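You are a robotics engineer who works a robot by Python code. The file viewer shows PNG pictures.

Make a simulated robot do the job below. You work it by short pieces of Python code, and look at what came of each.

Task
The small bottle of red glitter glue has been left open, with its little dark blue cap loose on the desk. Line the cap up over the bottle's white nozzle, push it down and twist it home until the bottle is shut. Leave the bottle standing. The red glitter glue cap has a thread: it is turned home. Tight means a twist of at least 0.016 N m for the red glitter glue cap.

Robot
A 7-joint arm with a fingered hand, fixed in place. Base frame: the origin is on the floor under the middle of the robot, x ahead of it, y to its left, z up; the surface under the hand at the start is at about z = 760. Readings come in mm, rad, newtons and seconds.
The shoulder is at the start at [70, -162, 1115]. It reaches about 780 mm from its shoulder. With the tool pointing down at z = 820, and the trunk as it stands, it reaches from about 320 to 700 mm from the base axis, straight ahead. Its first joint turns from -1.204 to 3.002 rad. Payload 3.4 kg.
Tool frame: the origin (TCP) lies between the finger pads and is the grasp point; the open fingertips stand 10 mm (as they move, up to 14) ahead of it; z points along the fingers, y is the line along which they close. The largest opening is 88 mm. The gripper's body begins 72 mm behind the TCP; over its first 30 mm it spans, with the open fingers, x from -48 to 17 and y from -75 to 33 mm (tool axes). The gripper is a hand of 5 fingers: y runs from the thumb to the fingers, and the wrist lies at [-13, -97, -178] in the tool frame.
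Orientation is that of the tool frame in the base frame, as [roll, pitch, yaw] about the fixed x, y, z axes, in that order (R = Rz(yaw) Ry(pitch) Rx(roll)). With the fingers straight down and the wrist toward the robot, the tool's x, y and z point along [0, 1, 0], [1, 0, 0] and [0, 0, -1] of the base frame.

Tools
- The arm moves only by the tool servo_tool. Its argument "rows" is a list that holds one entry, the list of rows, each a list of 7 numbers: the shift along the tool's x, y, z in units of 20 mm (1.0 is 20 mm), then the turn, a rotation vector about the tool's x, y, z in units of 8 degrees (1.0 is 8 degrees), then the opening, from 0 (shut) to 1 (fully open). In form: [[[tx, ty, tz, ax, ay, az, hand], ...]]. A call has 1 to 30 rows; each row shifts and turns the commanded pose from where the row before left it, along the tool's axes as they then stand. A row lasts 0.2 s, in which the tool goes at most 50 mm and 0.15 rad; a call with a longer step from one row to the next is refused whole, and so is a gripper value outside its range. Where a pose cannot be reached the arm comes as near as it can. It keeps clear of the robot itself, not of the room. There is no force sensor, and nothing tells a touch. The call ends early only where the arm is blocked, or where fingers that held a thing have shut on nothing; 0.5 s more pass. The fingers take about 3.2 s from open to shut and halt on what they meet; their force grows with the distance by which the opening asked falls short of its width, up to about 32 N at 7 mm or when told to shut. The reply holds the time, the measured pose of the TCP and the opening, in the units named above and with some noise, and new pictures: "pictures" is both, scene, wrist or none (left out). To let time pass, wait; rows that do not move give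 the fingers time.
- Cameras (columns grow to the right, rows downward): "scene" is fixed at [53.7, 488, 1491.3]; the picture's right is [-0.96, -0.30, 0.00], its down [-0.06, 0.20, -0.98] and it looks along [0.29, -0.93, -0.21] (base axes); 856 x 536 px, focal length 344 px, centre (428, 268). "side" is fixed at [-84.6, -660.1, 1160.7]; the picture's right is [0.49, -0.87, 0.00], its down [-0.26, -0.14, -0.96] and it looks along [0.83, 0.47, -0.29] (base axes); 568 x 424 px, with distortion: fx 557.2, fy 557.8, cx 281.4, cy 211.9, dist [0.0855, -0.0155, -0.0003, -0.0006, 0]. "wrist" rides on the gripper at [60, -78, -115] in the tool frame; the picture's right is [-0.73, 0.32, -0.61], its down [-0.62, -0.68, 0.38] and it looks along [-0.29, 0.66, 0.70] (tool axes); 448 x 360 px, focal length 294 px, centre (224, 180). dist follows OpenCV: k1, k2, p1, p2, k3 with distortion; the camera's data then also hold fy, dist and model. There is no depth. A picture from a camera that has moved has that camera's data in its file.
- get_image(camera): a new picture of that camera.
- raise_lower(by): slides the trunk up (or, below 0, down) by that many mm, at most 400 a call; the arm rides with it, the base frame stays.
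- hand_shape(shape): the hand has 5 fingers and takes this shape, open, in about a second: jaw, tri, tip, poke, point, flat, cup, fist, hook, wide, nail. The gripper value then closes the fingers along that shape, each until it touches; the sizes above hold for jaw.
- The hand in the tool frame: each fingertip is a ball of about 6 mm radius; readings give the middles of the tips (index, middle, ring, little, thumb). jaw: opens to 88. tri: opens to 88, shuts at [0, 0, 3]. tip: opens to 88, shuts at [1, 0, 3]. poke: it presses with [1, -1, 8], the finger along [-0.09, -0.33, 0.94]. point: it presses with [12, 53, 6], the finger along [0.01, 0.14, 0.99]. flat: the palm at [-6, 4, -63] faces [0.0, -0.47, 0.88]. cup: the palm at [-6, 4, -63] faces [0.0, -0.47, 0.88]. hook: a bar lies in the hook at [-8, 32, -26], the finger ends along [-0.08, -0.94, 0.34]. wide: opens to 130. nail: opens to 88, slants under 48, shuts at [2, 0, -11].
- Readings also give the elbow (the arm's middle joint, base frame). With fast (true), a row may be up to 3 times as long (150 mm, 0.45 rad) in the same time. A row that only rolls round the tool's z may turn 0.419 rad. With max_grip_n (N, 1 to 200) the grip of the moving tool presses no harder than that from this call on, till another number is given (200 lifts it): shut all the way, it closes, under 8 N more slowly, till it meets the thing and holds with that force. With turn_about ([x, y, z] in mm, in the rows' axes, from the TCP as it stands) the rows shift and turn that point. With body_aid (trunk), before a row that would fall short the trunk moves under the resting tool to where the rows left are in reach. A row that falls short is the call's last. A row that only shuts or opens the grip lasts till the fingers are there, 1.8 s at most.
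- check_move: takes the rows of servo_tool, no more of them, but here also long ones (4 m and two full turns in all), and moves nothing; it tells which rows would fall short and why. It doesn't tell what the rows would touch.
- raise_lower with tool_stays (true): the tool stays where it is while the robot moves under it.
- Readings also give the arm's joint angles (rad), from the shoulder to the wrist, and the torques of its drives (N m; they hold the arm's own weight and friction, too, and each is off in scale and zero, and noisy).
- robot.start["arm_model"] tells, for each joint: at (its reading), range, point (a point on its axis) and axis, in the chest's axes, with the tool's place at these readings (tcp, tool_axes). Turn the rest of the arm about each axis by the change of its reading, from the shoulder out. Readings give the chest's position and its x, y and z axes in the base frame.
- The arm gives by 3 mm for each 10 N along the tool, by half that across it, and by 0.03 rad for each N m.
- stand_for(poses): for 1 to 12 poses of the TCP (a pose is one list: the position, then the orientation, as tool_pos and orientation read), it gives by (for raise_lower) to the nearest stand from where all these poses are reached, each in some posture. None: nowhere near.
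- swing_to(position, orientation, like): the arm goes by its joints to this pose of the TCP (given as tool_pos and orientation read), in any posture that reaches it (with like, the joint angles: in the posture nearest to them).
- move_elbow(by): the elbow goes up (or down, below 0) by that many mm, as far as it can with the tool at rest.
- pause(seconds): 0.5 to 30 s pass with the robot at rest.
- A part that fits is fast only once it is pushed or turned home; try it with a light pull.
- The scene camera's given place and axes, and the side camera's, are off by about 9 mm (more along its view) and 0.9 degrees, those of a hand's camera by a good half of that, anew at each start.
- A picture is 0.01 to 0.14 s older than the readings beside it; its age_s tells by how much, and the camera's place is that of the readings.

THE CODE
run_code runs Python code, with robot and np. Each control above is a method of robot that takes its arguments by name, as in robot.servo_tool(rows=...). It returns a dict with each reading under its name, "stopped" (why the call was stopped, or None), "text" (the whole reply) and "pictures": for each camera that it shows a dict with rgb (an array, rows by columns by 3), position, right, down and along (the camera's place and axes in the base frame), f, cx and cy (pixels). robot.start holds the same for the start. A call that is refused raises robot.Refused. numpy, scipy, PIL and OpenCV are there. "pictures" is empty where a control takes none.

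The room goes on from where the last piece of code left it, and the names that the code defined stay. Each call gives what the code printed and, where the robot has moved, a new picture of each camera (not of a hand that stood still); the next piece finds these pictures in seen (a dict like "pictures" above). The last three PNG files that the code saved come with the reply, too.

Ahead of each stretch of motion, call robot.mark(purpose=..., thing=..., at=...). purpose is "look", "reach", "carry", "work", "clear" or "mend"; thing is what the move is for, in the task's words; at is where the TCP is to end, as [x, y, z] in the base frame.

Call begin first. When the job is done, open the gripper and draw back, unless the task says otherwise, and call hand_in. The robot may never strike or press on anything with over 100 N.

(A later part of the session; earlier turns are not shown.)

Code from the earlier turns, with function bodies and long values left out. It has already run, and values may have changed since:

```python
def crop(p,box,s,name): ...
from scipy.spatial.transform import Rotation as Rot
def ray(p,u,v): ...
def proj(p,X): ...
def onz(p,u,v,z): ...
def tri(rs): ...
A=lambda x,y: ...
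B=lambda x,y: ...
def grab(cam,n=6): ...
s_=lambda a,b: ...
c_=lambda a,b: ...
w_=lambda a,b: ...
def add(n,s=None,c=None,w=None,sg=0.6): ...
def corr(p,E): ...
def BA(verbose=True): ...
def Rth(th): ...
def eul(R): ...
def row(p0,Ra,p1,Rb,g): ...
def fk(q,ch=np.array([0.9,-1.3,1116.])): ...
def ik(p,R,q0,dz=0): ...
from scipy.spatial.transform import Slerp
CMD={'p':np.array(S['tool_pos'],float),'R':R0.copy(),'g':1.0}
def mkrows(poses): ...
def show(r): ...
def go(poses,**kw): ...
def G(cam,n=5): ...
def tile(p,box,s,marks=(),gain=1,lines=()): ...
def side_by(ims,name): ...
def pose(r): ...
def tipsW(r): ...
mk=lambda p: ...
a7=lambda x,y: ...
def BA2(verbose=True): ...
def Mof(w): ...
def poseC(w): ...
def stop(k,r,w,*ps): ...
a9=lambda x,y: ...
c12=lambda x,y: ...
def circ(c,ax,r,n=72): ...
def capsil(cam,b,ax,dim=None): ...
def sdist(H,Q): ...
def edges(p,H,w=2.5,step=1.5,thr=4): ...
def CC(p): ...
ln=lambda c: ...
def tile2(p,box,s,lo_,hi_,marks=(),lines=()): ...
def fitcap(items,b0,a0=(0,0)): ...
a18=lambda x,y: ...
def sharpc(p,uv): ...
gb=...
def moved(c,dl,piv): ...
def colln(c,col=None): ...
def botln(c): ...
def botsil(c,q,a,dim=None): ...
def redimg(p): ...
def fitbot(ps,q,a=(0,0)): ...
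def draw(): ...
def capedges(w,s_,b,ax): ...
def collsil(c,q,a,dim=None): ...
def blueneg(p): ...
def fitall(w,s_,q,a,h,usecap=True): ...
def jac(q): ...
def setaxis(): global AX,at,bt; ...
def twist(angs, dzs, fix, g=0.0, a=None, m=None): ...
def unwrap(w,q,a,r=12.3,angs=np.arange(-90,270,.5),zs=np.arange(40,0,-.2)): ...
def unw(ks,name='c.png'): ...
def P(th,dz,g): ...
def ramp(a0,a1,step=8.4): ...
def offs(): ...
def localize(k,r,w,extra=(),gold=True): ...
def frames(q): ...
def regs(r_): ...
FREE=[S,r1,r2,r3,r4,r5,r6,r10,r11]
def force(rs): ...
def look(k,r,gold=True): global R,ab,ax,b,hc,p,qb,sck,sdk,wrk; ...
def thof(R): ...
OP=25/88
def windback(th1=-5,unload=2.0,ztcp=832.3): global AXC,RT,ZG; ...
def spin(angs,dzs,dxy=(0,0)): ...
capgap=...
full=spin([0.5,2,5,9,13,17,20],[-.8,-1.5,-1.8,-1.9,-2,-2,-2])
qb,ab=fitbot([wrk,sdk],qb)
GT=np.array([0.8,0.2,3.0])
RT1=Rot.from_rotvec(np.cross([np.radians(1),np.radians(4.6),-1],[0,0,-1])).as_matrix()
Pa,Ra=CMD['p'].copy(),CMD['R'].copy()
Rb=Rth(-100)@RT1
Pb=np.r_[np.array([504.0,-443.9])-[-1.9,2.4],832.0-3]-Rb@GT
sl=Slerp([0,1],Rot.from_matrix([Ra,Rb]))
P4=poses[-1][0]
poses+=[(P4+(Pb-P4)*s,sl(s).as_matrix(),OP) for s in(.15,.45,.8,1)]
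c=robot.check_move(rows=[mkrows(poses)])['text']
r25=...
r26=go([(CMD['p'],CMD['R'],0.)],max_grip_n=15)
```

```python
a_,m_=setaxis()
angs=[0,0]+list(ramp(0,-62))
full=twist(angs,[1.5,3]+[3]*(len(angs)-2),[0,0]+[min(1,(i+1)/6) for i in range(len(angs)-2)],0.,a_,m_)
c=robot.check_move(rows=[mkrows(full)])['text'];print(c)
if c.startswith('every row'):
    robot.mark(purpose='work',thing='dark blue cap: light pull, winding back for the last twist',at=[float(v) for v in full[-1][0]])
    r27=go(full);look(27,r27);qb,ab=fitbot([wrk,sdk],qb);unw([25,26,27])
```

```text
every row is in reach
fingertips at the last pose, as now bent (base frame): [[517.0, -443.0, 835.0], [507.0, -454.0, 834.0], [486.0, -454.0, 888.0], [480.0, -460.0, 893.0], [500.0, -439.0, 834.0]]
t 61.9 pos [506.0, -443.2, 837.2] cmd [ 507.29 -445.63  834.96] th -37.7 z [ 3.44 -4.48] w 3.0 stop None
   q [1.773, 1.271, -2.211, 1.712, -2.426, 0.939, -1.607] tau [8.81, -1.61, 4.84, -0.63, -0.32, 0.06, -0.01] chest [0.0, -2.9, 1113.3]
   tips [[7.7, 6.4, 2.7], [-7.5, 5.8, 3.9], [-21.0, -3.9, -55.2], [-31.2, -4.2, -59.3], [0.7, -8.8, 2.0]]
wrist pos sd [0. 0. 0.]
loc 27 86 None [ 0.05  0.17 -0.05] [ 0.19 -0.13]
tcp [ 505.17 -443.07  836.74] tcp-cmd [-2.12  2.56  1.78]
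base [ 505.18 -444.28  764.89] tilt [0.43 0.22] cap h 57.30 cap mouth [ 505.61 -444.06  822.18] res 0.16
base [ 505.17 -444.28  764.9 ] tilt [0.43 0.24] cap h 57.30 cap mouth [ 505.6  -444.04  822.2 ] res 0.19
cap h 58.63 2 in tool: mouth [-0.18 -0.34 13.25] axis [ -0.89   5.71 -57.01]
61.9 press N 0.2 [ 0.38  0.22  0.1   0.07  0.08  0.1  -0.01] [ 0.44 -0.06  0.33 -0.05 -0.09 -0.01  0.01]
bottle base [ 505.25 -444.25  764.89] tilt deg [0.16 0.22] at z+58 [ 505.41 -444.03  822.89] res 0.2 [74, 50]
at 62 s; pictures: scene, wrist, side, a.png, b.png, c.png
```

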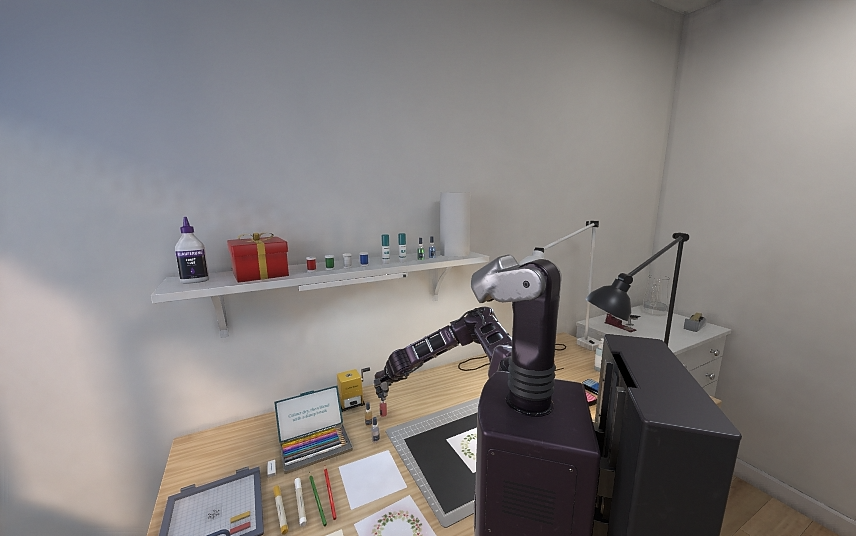

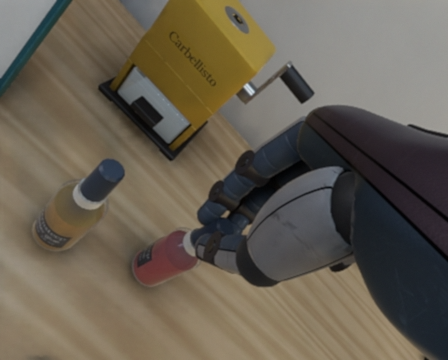

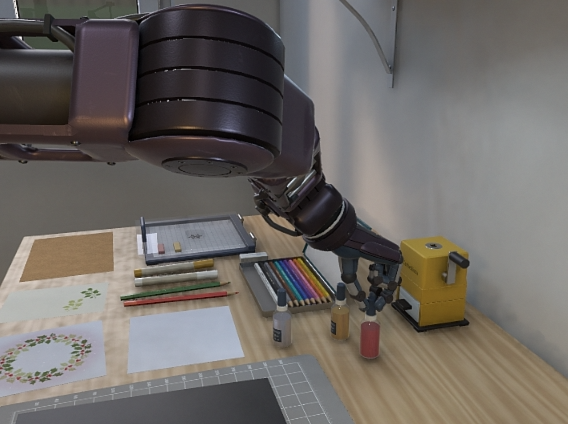

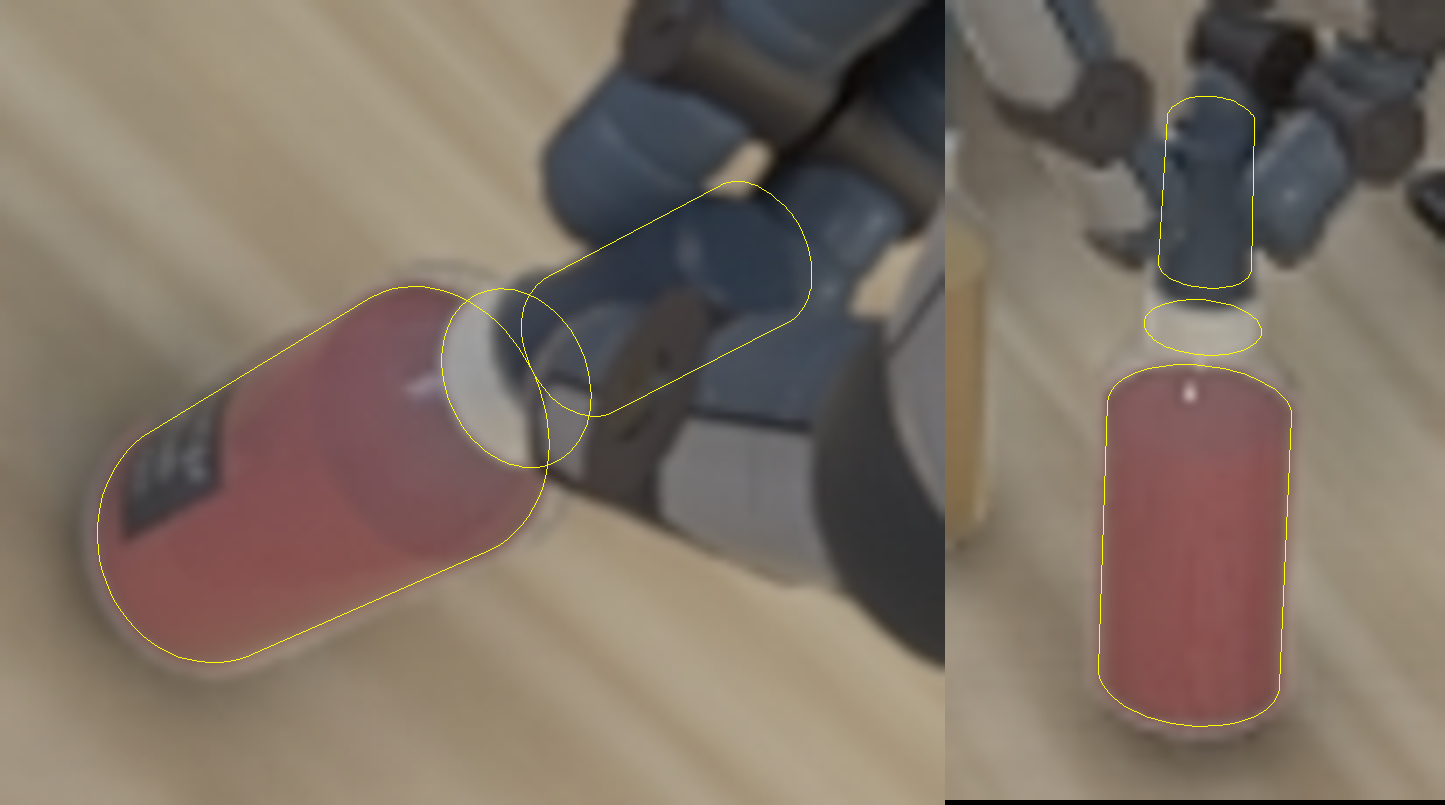

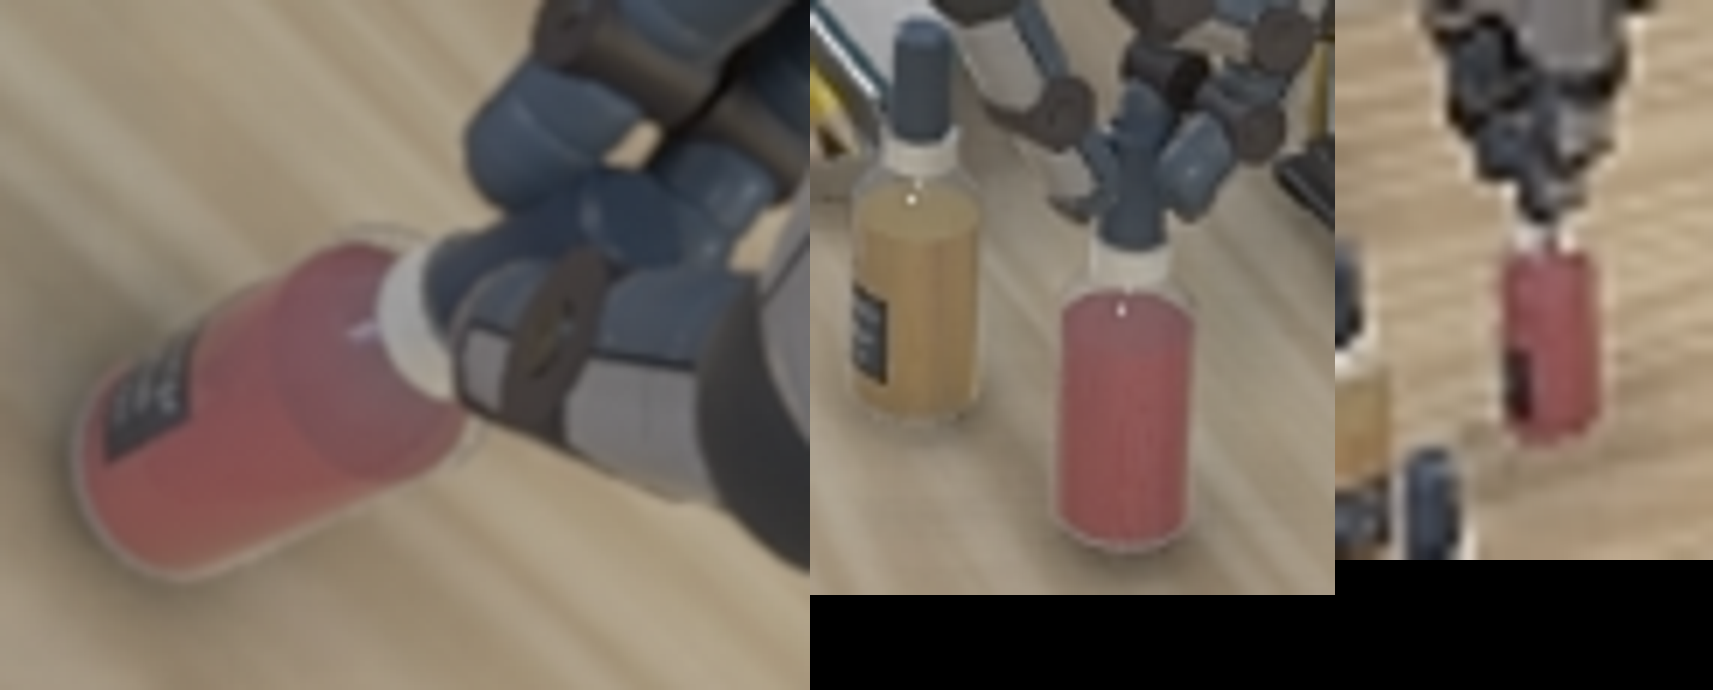

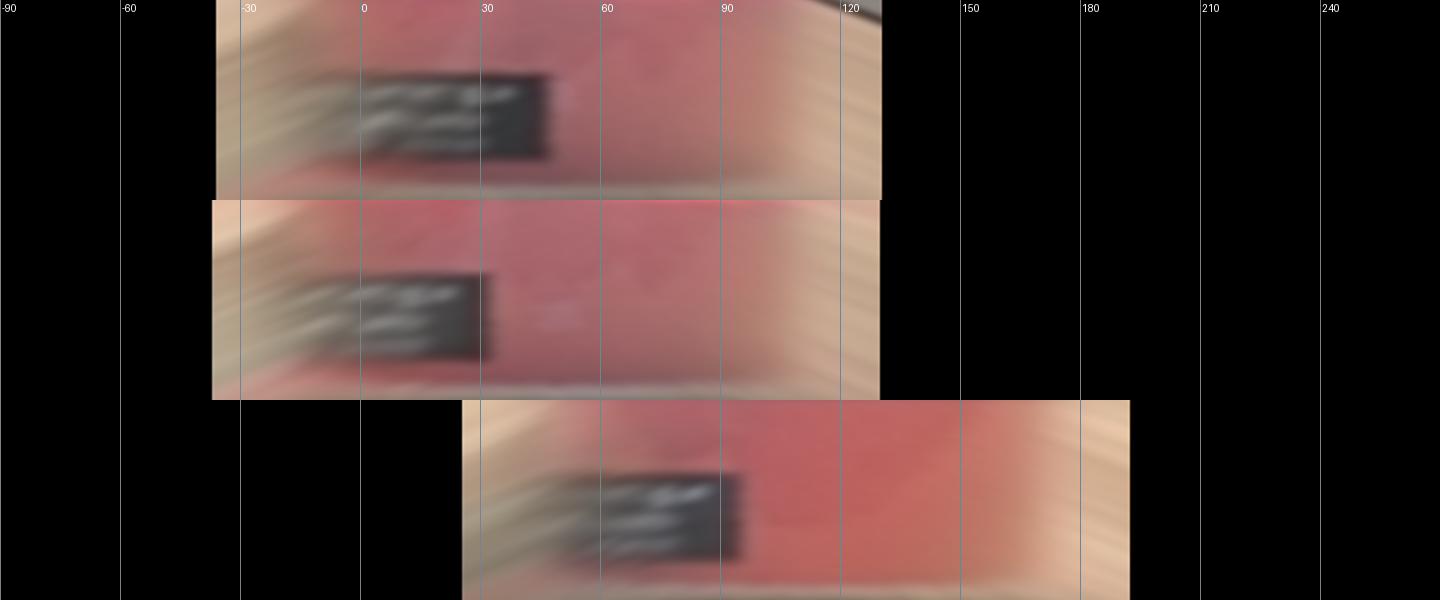

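```python
FREE.append(r27);hc=56.3;setaxis()
full=spin([0,0,0,0,1,4,9,15,21,26,30],[-2,-4,-6,-7.7,-8.8,-9.2,-9.3,-9.4,-9.5,-9.5,-9.5],(-.3,-.3))
c=robot.check_move(rows=[mkrows(full)])['text'];print(c)
if c.startswith('every row'):
    robot.mark(purpose='work',thing='dark blue cap: twist it tight',at=[float(v) for v in full[-1][0]])
    qb[2]=760.4
    r28=go(full);look(28,r28);unw([27,28])
```

```text
every row is in reach
fingertips at the last pose, as now bent (base frame): [[516.0, -448.0, 825.0], [501.0, -454.0, 824.0], [485.0, -444.0, 882.0], [476.0, -447.0, 887.0], [504.0, -437.0, 825.0]]
t 64.4 pos [507.5, -444.3, 829.8] cmd [ 507.51 -445.97  825.46] th -67.8 z [ 0.81 -5.64] w 1.1 stop None
   q [1.653, 1.089, -2.105, 1.592, -2.307, 1.316, -1.197] tau [7.37, -0.73, 3.01, -1.04, 0.17, 0.17, -0.03] chest [-1.2, -2.1, 1115.4]
   tips [[9.8, 7.2, 3.1], [-6.4, 4.2, 3.4], [-21.0, -3.9, -55.2], [-31.2, -4.2, -59.3], [0.0, -8.3, 1.7]]
wrist pos sd [0. 0. 0.]
loc 28 95 None [-0.49 -0.29  0.11] [0.14 0.05]
tcp [ 505.86 -443.2   829.73] tcp-cmd [-1.65  2.77  4.28]
base [ 508.44 -443.85  760.44] tilt [ 0.03 -0.36] cap h 57.30 cap mouth [ 508.46 -444.22  817.74] res 0.17
base [ 508.46 -443.85  760.44] tilt [ 0.   -0.37] cap h 57.30 cap mouth [ 508.46 -444.22  817.74] res 0.17
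cap h 56.39 6 in tool: mouth [ 2.32  0.65 12.98] axis [ -1.42   5.94 -56.97]
64.4 press N 5.5 [-2.83 -0.26 -1.38 -0.18  0.63  0.01 -0.03] [ 0.44 -0.02  0.26 -0.07 -0.1   0.04  0.01]
at 64 s; pictures: scene, wrist, side, a.png, b.png, c.png
```

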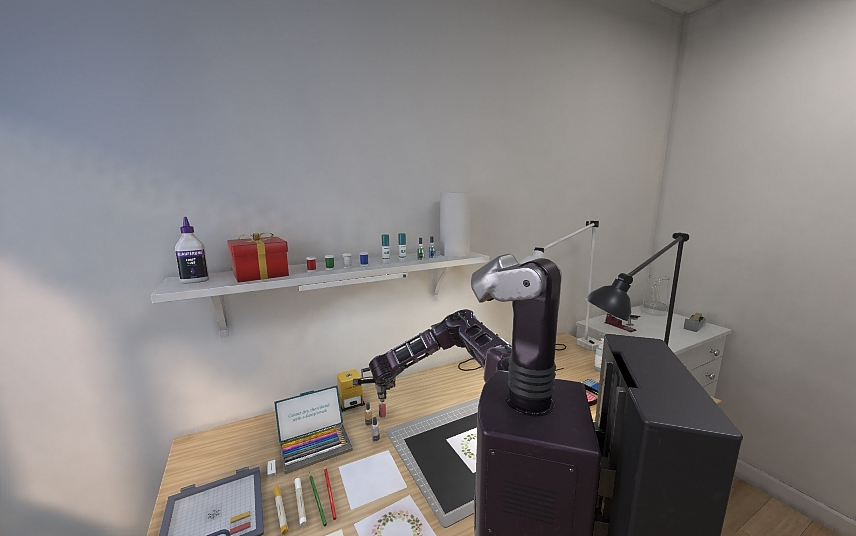

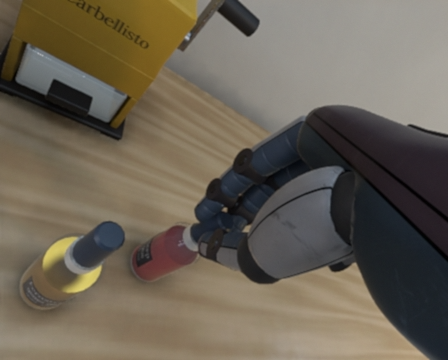

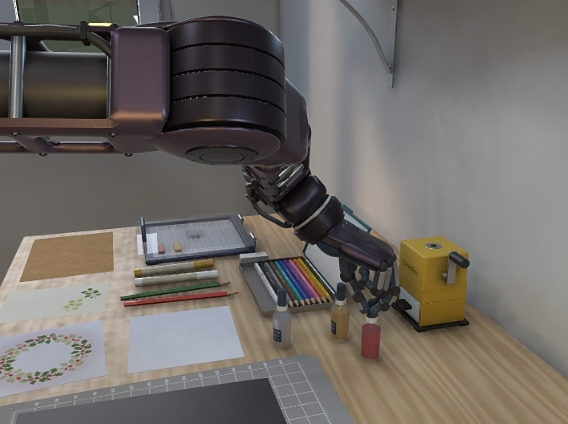

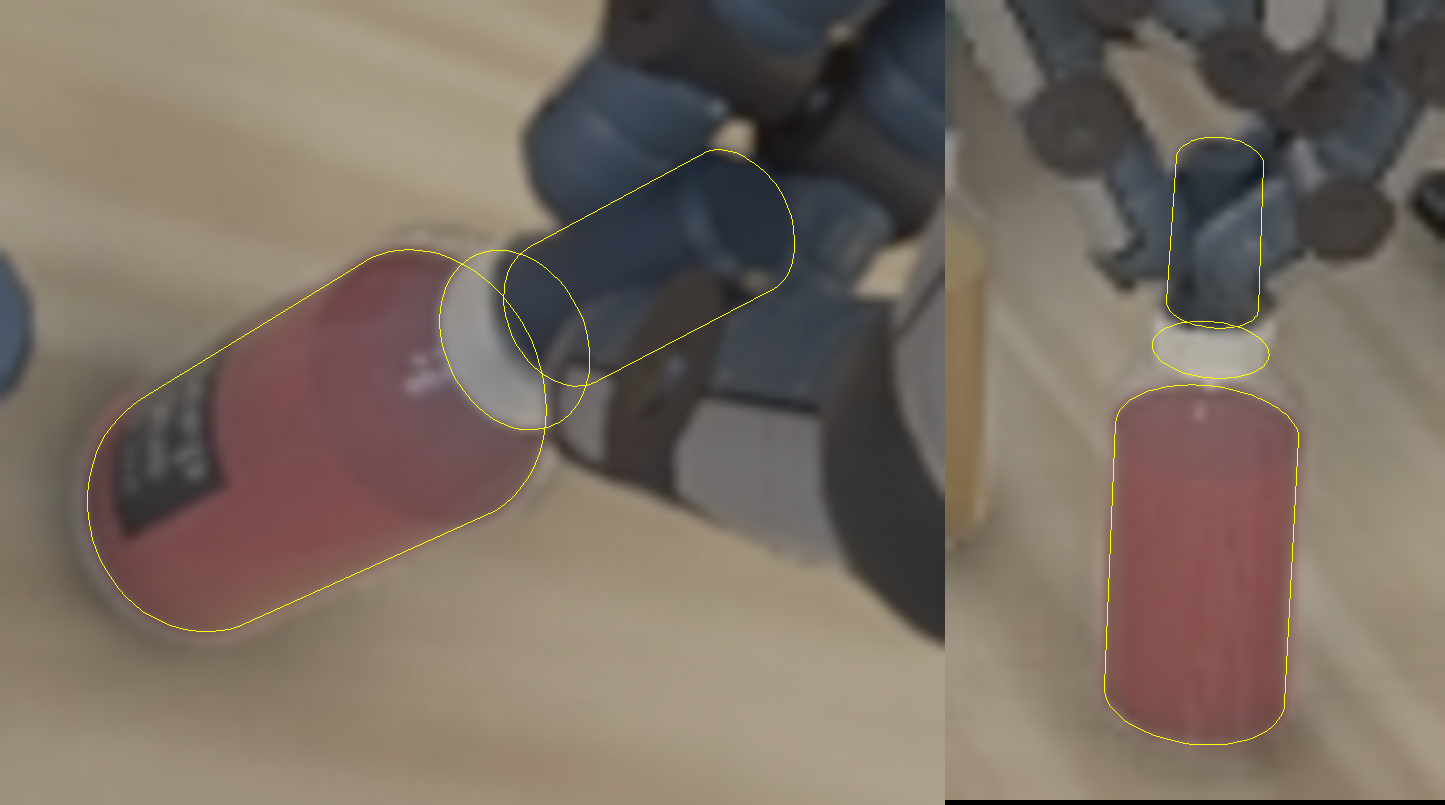

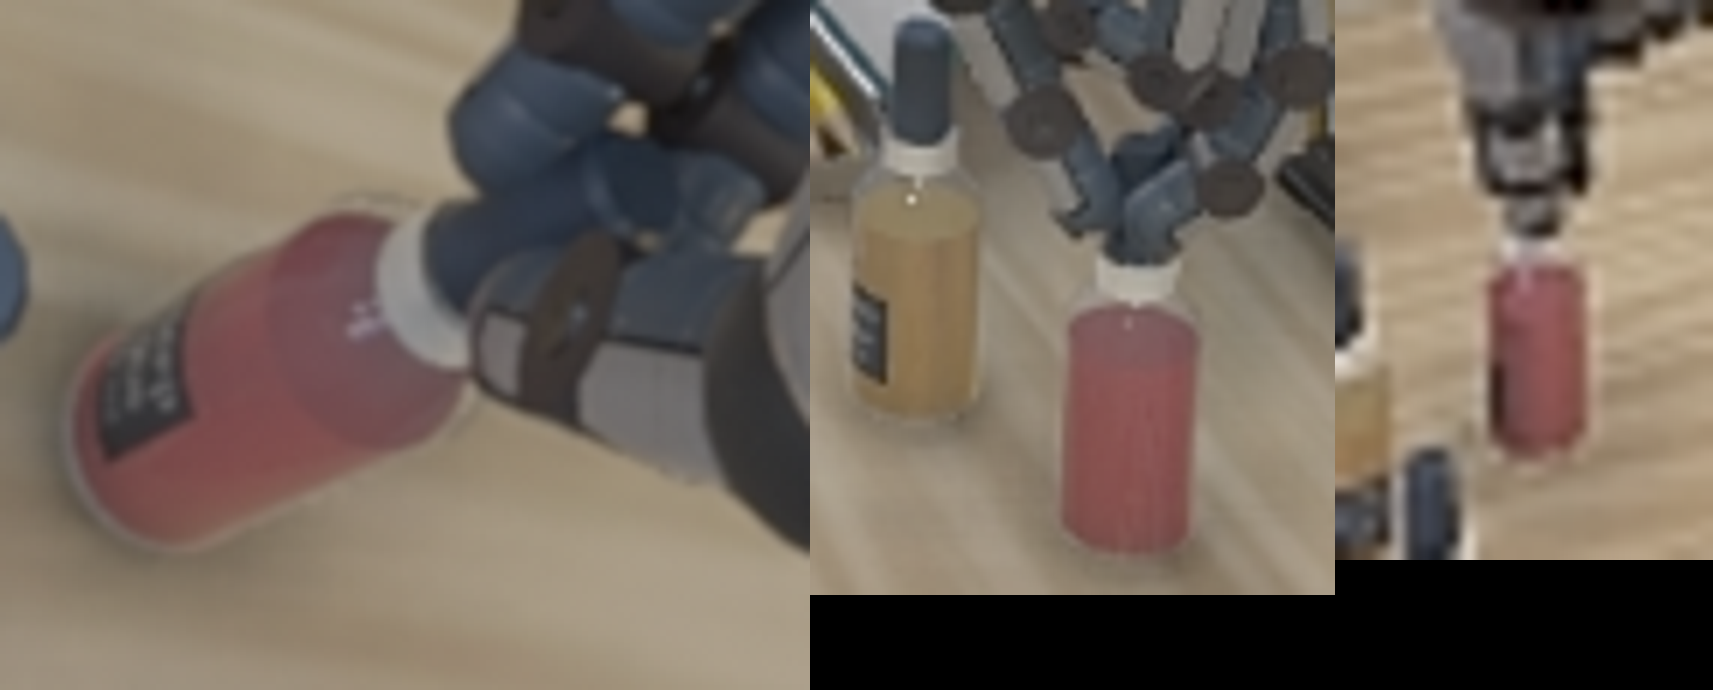

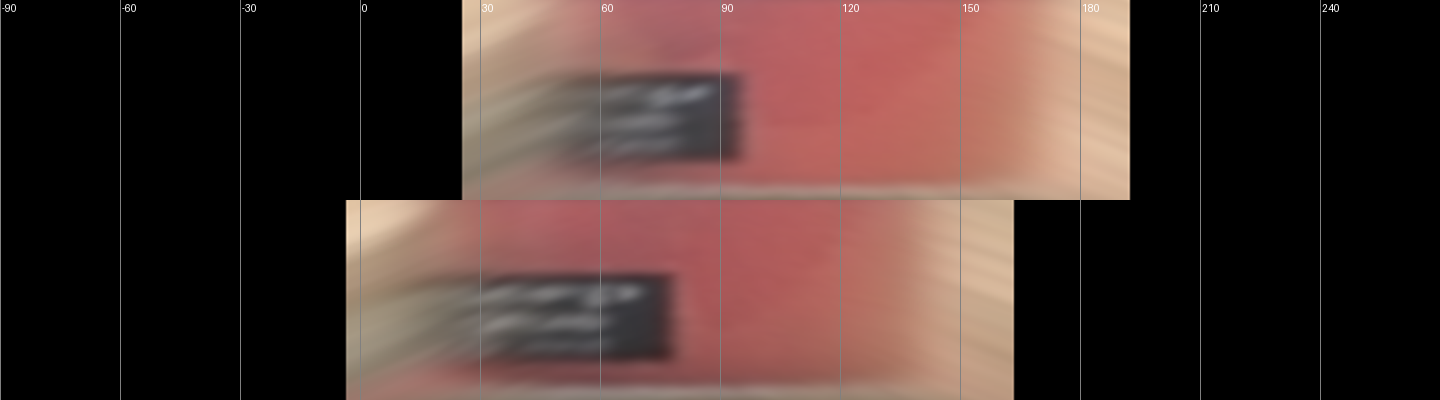

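```python
setaxis()
full=spin([0,0,1,4,8,12,16,20,24,26],[-.8,-1.7,-2.4,-2.7,-2.8,-2.9,-3,-3,-3,-3],(-.3,.4))
c=robot.check_move(rows=[mkrows(full)])['text'];print(c)
if c.startswith('every row'):
    r29=go(full,max_grip_n=20);look(29,r29);fitbot([wrk,sdk],qb);unw([27,28,29])
```

```text
every row is in reach
fingertips at the last pose, as now bent (base frame): [[516.0, -452.0, 822.0], [499.0, -448.0, 822.0], [488.0, -433.0, 879.0], [478.0, -432.0, 884.0], [507.0, -437.0, 822.0]]
t 66.8 pos [506.7, -444.1, 827.9] cmd [ 507.9  -444.56  822.46] th -93.7 z [-1.55 -5.32] w 0.2 stop None
   q [1.756, 0.86, -2.344, 1.358, -1.944, 1.412, -0.897] tau [9.62, -0.58, 2.03, -1.38, 0.22, 0.0, -0.03] chest [1.4, -2.0, 1111.8]
   tips [[8.5, 8.6, 3.7], [-7.2, -1.6, 0.4], [-21.0, -3.9, -55.2], [-31.2, -4.2, -59.3], [-2.5, -5.3, 1.5]]
wrist pos sd [0. 0. 0.]
loc 29 104 None [ 0.32 -0.83  0.03] [ 0.17 -0.21]
tcp [ 506.78 -443.24  827.55] tcp-cmd [-1.12  1.32  5.09]
base [ 509.31 -445.4   760.27] tilt [ 0.15 -0.24] cap h 57.30 cap mouth [ 509.46 -445.64  817.57] res 0.16
base [ 509.33 -445.39  760.29] tilt [ 0.13 -0.24] cap h 57.30 cap mouth [ 509.46 -445.62  817.59] res 0.18
cap h 56.23 15 in tool: mouth [ 3.05  1.14 11.13] axis [ -0.96   5.69 -57.01]
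66.8 press N 5.9 [-2.35  0.65 -1.41  0.37  0.62 -0.29 -0.03] [ 0.44 -0.05  0.15 -0.12 -0.09  0.07  0.01]
bottle base [ 509.43 -445.37  760.32] tilt deg [-0.17 -0.36] at z+58 [ 509.26 -445.73  818.32] res 0.2 [72, 49]
at 67 s; pictures: scene, wrist, side, a.png, b.png, c.png
```

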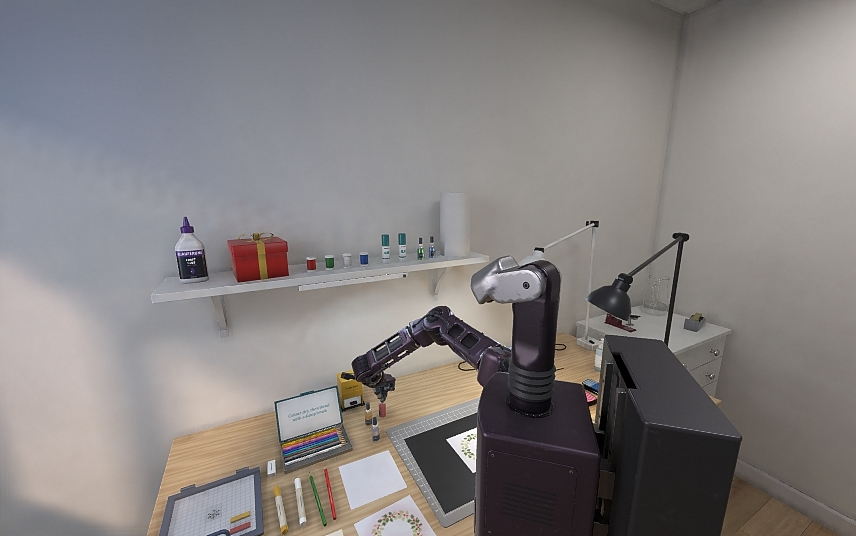

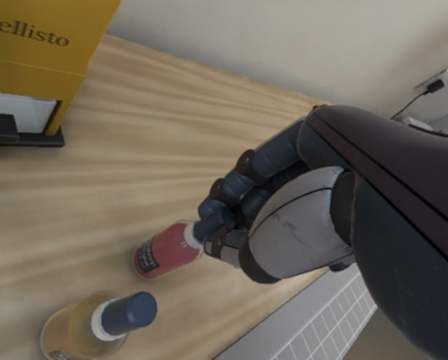

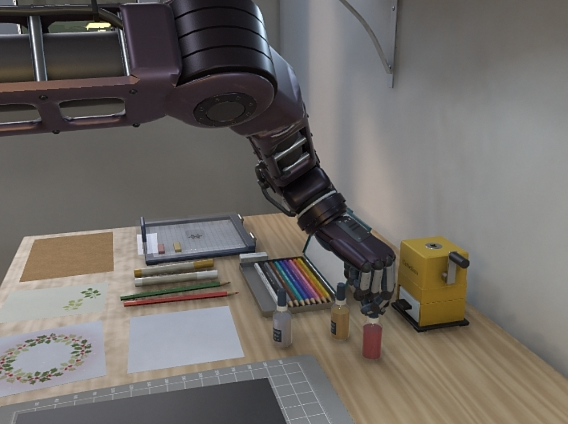

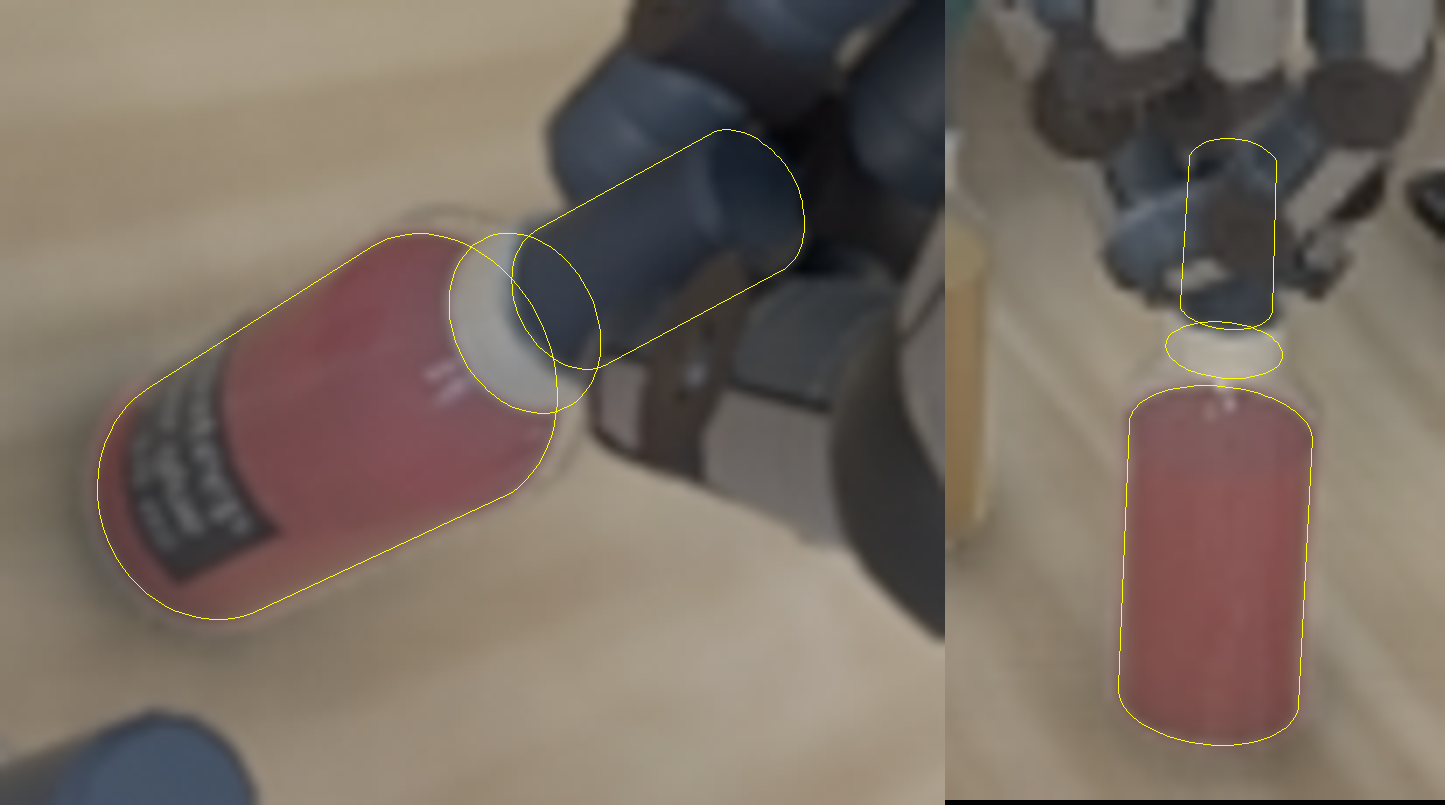

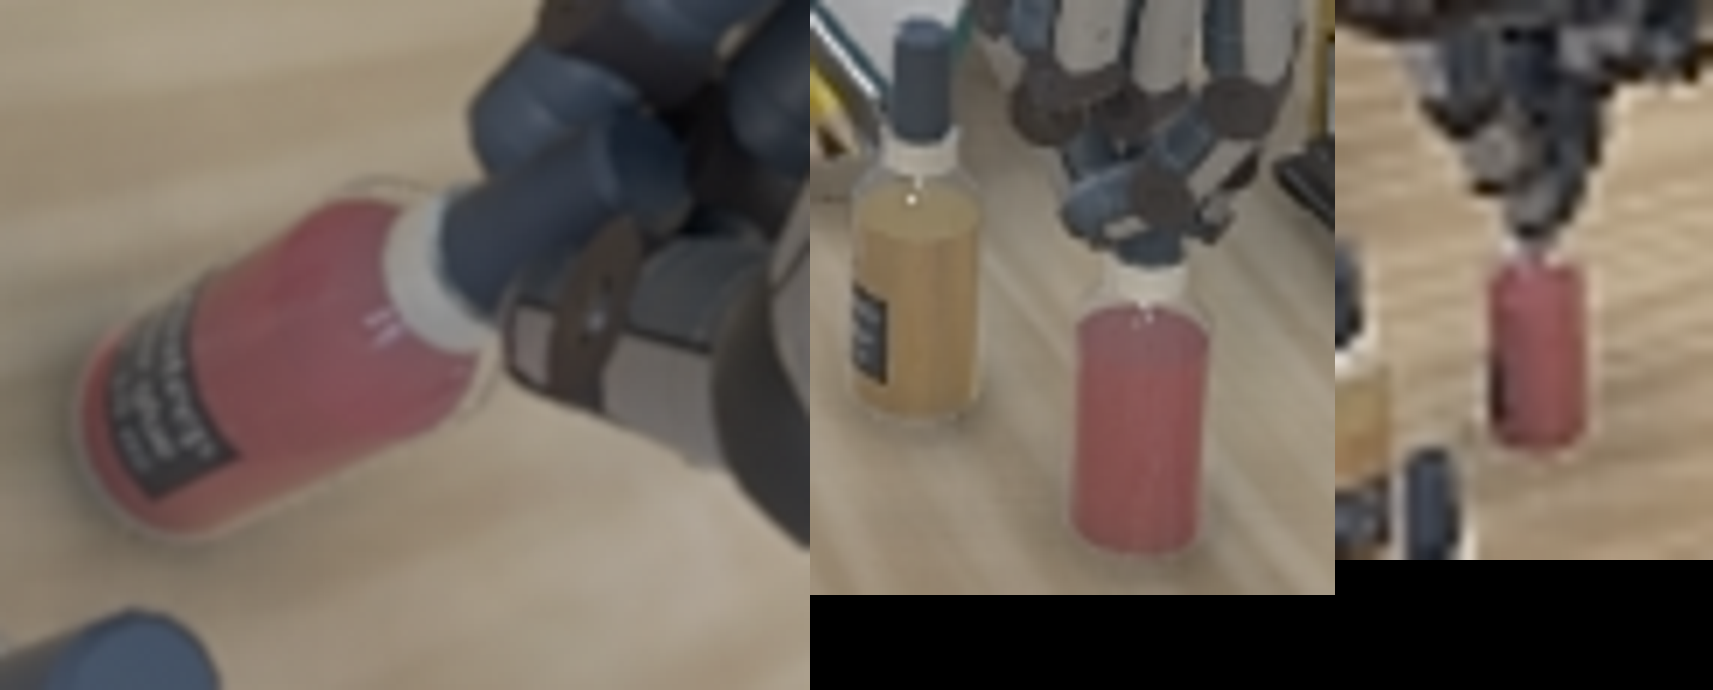

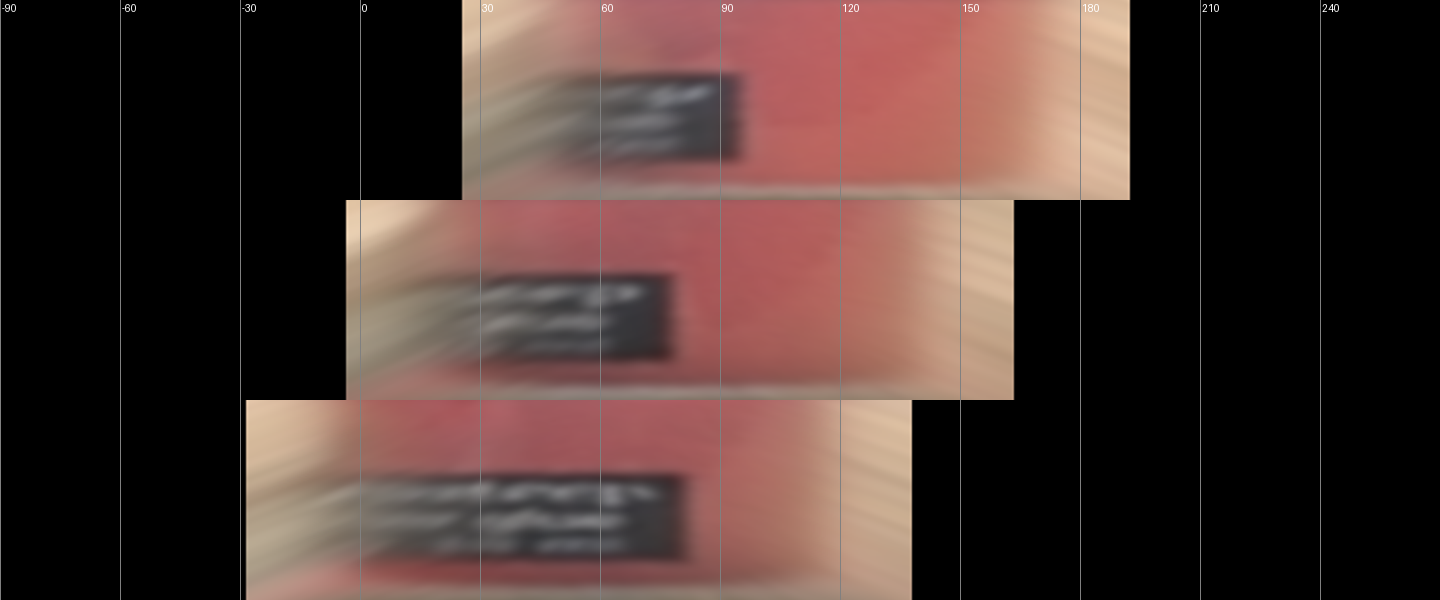

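```python
GT=np.array([0.0,0.3,3.0])
RT1=Rot.from_rotvec(np.cross([np.radians(0.3),np.radians(5.2),-1],[0,0,-1])).as_matrix()
Pa,Ra=CMD['p'].copy(),CMD['R'].copy();Rb=Rth(-58)@RT1
Pb=np.r_[qb[:2]-[-1.4,2.2],832.3-3]-Rb@GT;print(Pb-Pa)
sl=Slerp([0,1],Rot.from_matrix([Ra,Rb]))
poses=[(Pa+[0,0,.8],Ra,OP),(Pa+[0,0,1.8],Ra,OP),(Pa+[0,0,2.6],Ra,OP),(Pa+[0,0,3.3],Ra,OP),(Pa+[0,0,4],Ra,OP)]
P4=poses[-1][0]
poses+=[(P4+(Pb-P4)*s,sl(s).as_matrix(),OP) for s in(.1,.3,.52,.74,.92,1)]
c=robot.check_move(rows=[mkrows(poses)])['text'];print(c)
if c.startswith('every row'):
    robot.mark(purpose='mend',thing='dark blue cap: new grip after the fingers slipped',at=[float(v) for v in Pb])
    r30=go(poses);look(30,r30);dc=offs();unw([28,29,30]);print('red',capgap(wrk,qb),'gold',capgap(wrk,gb))
```

```text
[ 2.51 -2.56  9.8 ]
every row is in reach
fingertips at the last pose, as now bent (base frame): [[521.0, -450.0, 831.0], [502.0, -449.0, 834.0], [487.0, -450.0, 888.0], [478.0, -455.0, 892.0], [505.0, -443.0, 833.0]]
t 71.0 pos [508.2, -445.9, 834.1] cmd [ 510.42 -447.11  832.26] th -57.8 z [ 3.08 -4.25] w 24.9 stop None
   q [1.792, 1.143, -2.269, 1.656, -2.339, 1.145, -1.276] tau [9.34, -1.66, 4.15, -1.15, -0.34, 0.06, -0.03] chest [-0.5, -3.0, 1113.5]
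   tips [[8.4, 19.5, 4.2], [-6.5, 17.7, 3.1], [-20.5, -6.0, -46.2], [-29.8, -6.7, -51.7], [-0.3, -19.2, 2.1]]
wrist pos sd [0. 0. 0.]
loc 30 90 None [-0.18 -0.04 -0.01] [0.12 0.4 ]
tcp [ 507.73 -444.94  834.43] tcp-cmd [-2.69  2.17  2.16]
base [ 508.42 -446.44  760.41] tilt [0.22 0.02] cap h 57.30 cap mouth [ 508.64 -446.42  817.71] res 0.2
base [ 508.42 -446.43  760.42] tilt [0.22 0.01] cap h 57.30 cap mouth [ 508.65 -446.42  817.72] res 0.2
cap h 56.23 14 in tool: mouth [-0.08  0.16 17.87] axis [  0.44   5.17 -57.06]
71.0 press N 0.9 [-0.24  0.2  -0.28 -0.17  0.1  -0.04 -0.04] [ 0.44 -0.06  0.28 -0.08 -0.1   0.02  0.01]
grip pt in tool [0.03 1.5  3.  ] shift [ 0.66 -1.    0.  ]
red [ 508.72 -446.55   56.21] gold [ 532.75 -391.4    56.73]
at 71 s; pictures: scene, wrist, side, a.png, b.png, c.png
```

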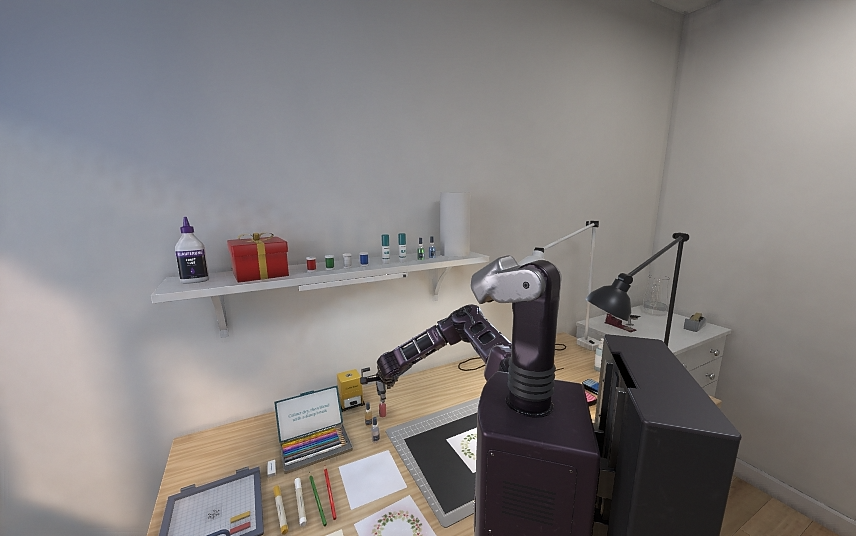

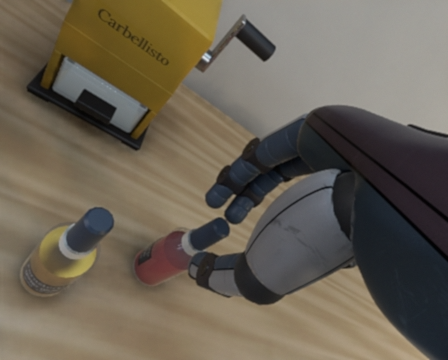

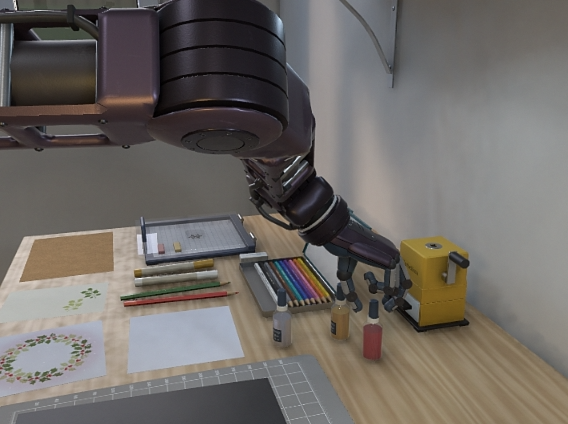

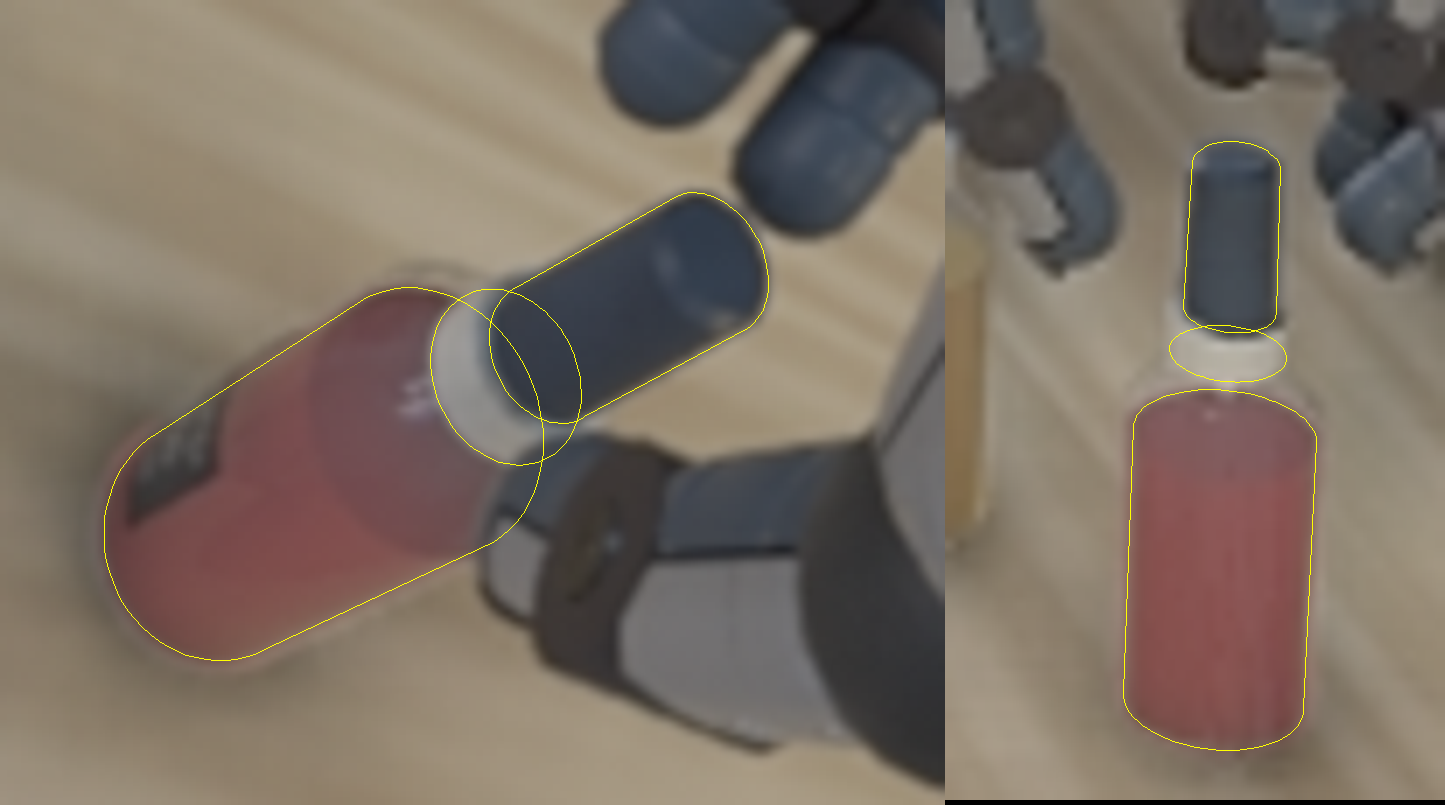

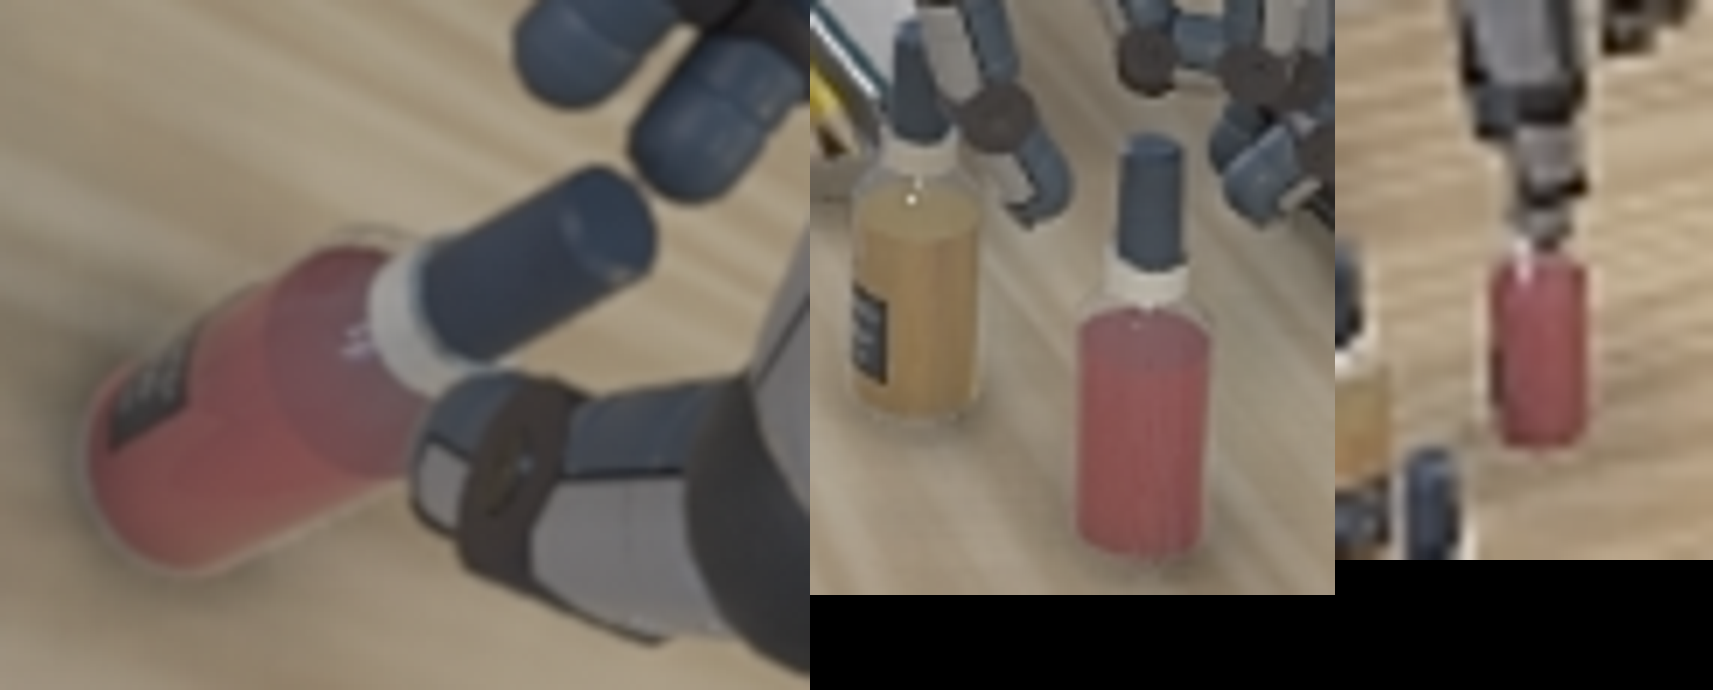

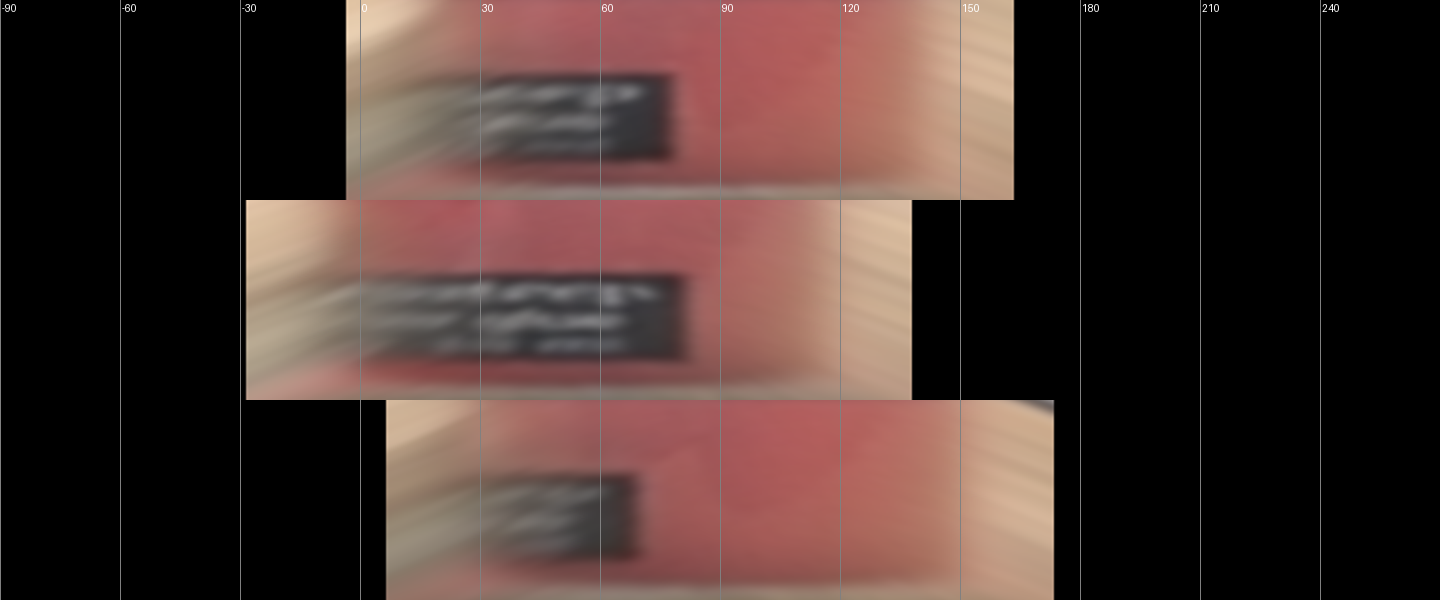

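```python
FREE.append(r30)
w30=G('wrist',16);w30['k']=30;print(capgap(w30,qb))
r31=go([(CMD['p'],CMD['R'],0.)],max_grip_n=11);look(31,r31);fitbot([wrk,sdk],qb);unw([30,31])
```

```text
wrist pos sd [0. 0. 0.]
[ 508.72 -446.55   56.21]
t 72.8 pos [508.0, -446.2, 833.8] cmd [ 510.42 -447.11  832.26] th -58.0 z [ 3.06 -4.13] w 0.8 stop None
   q [1.792, 1.143, -2.269, 1.656, -2.339, 1.145, -1.276] tau [9.62, -2.11, 4.44, -1.05, -0.42, 0.12, 0.02] chest [-0.5, -3.0, 1113.4]
   tips [[7.8, 5.6, 4.0], [-7.1, 6.9, 3.2], [-21.8, -5.7, -51.8], [-30.0, -7.2, -55.2], [-1.0, -10.0, 3.4]]
wrist pos sd [0. 0. 0.]
loc 31 93 None [-0.33 -0.06 -0.03] [0.18 0.23]
tcp [ 507.38 -445.24  834.09] tcp-cmd [-3.04  1.87  1.83]
base [ 505.9 -448.4  760.9] tilt [0.91 1.68] cap h 57.30 cap mouth [ 506.8  -446.72  818.16] res 0.17
base [ 505.87 -448.41  760.89] tilt [0.94 1.69] cap h 57.30 cap mouth [ 506.81 -446.72  818.16] res 0.17
cap h 56.27 7 in tool: mouth [-1.38 -0.52 16.98] axis [  1.95   4.1  -57.12]
72.8 press N -0.1 [ 0.07 -0.27  0.02 -0.06  0.    0.03  0.02] [ 0.44 -0.06  0.28 -0.08 -0.1   0.02  0.01]
bottle base [ 505.97 -448.38  760.89] tilt deg [0.61 1.59] at z+58 [ 506.59 -446.77  818.87] res 0.13 [66, 50]
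at 73 s; pictures: scene, wrist, side, a.png, b.png, c.png
```

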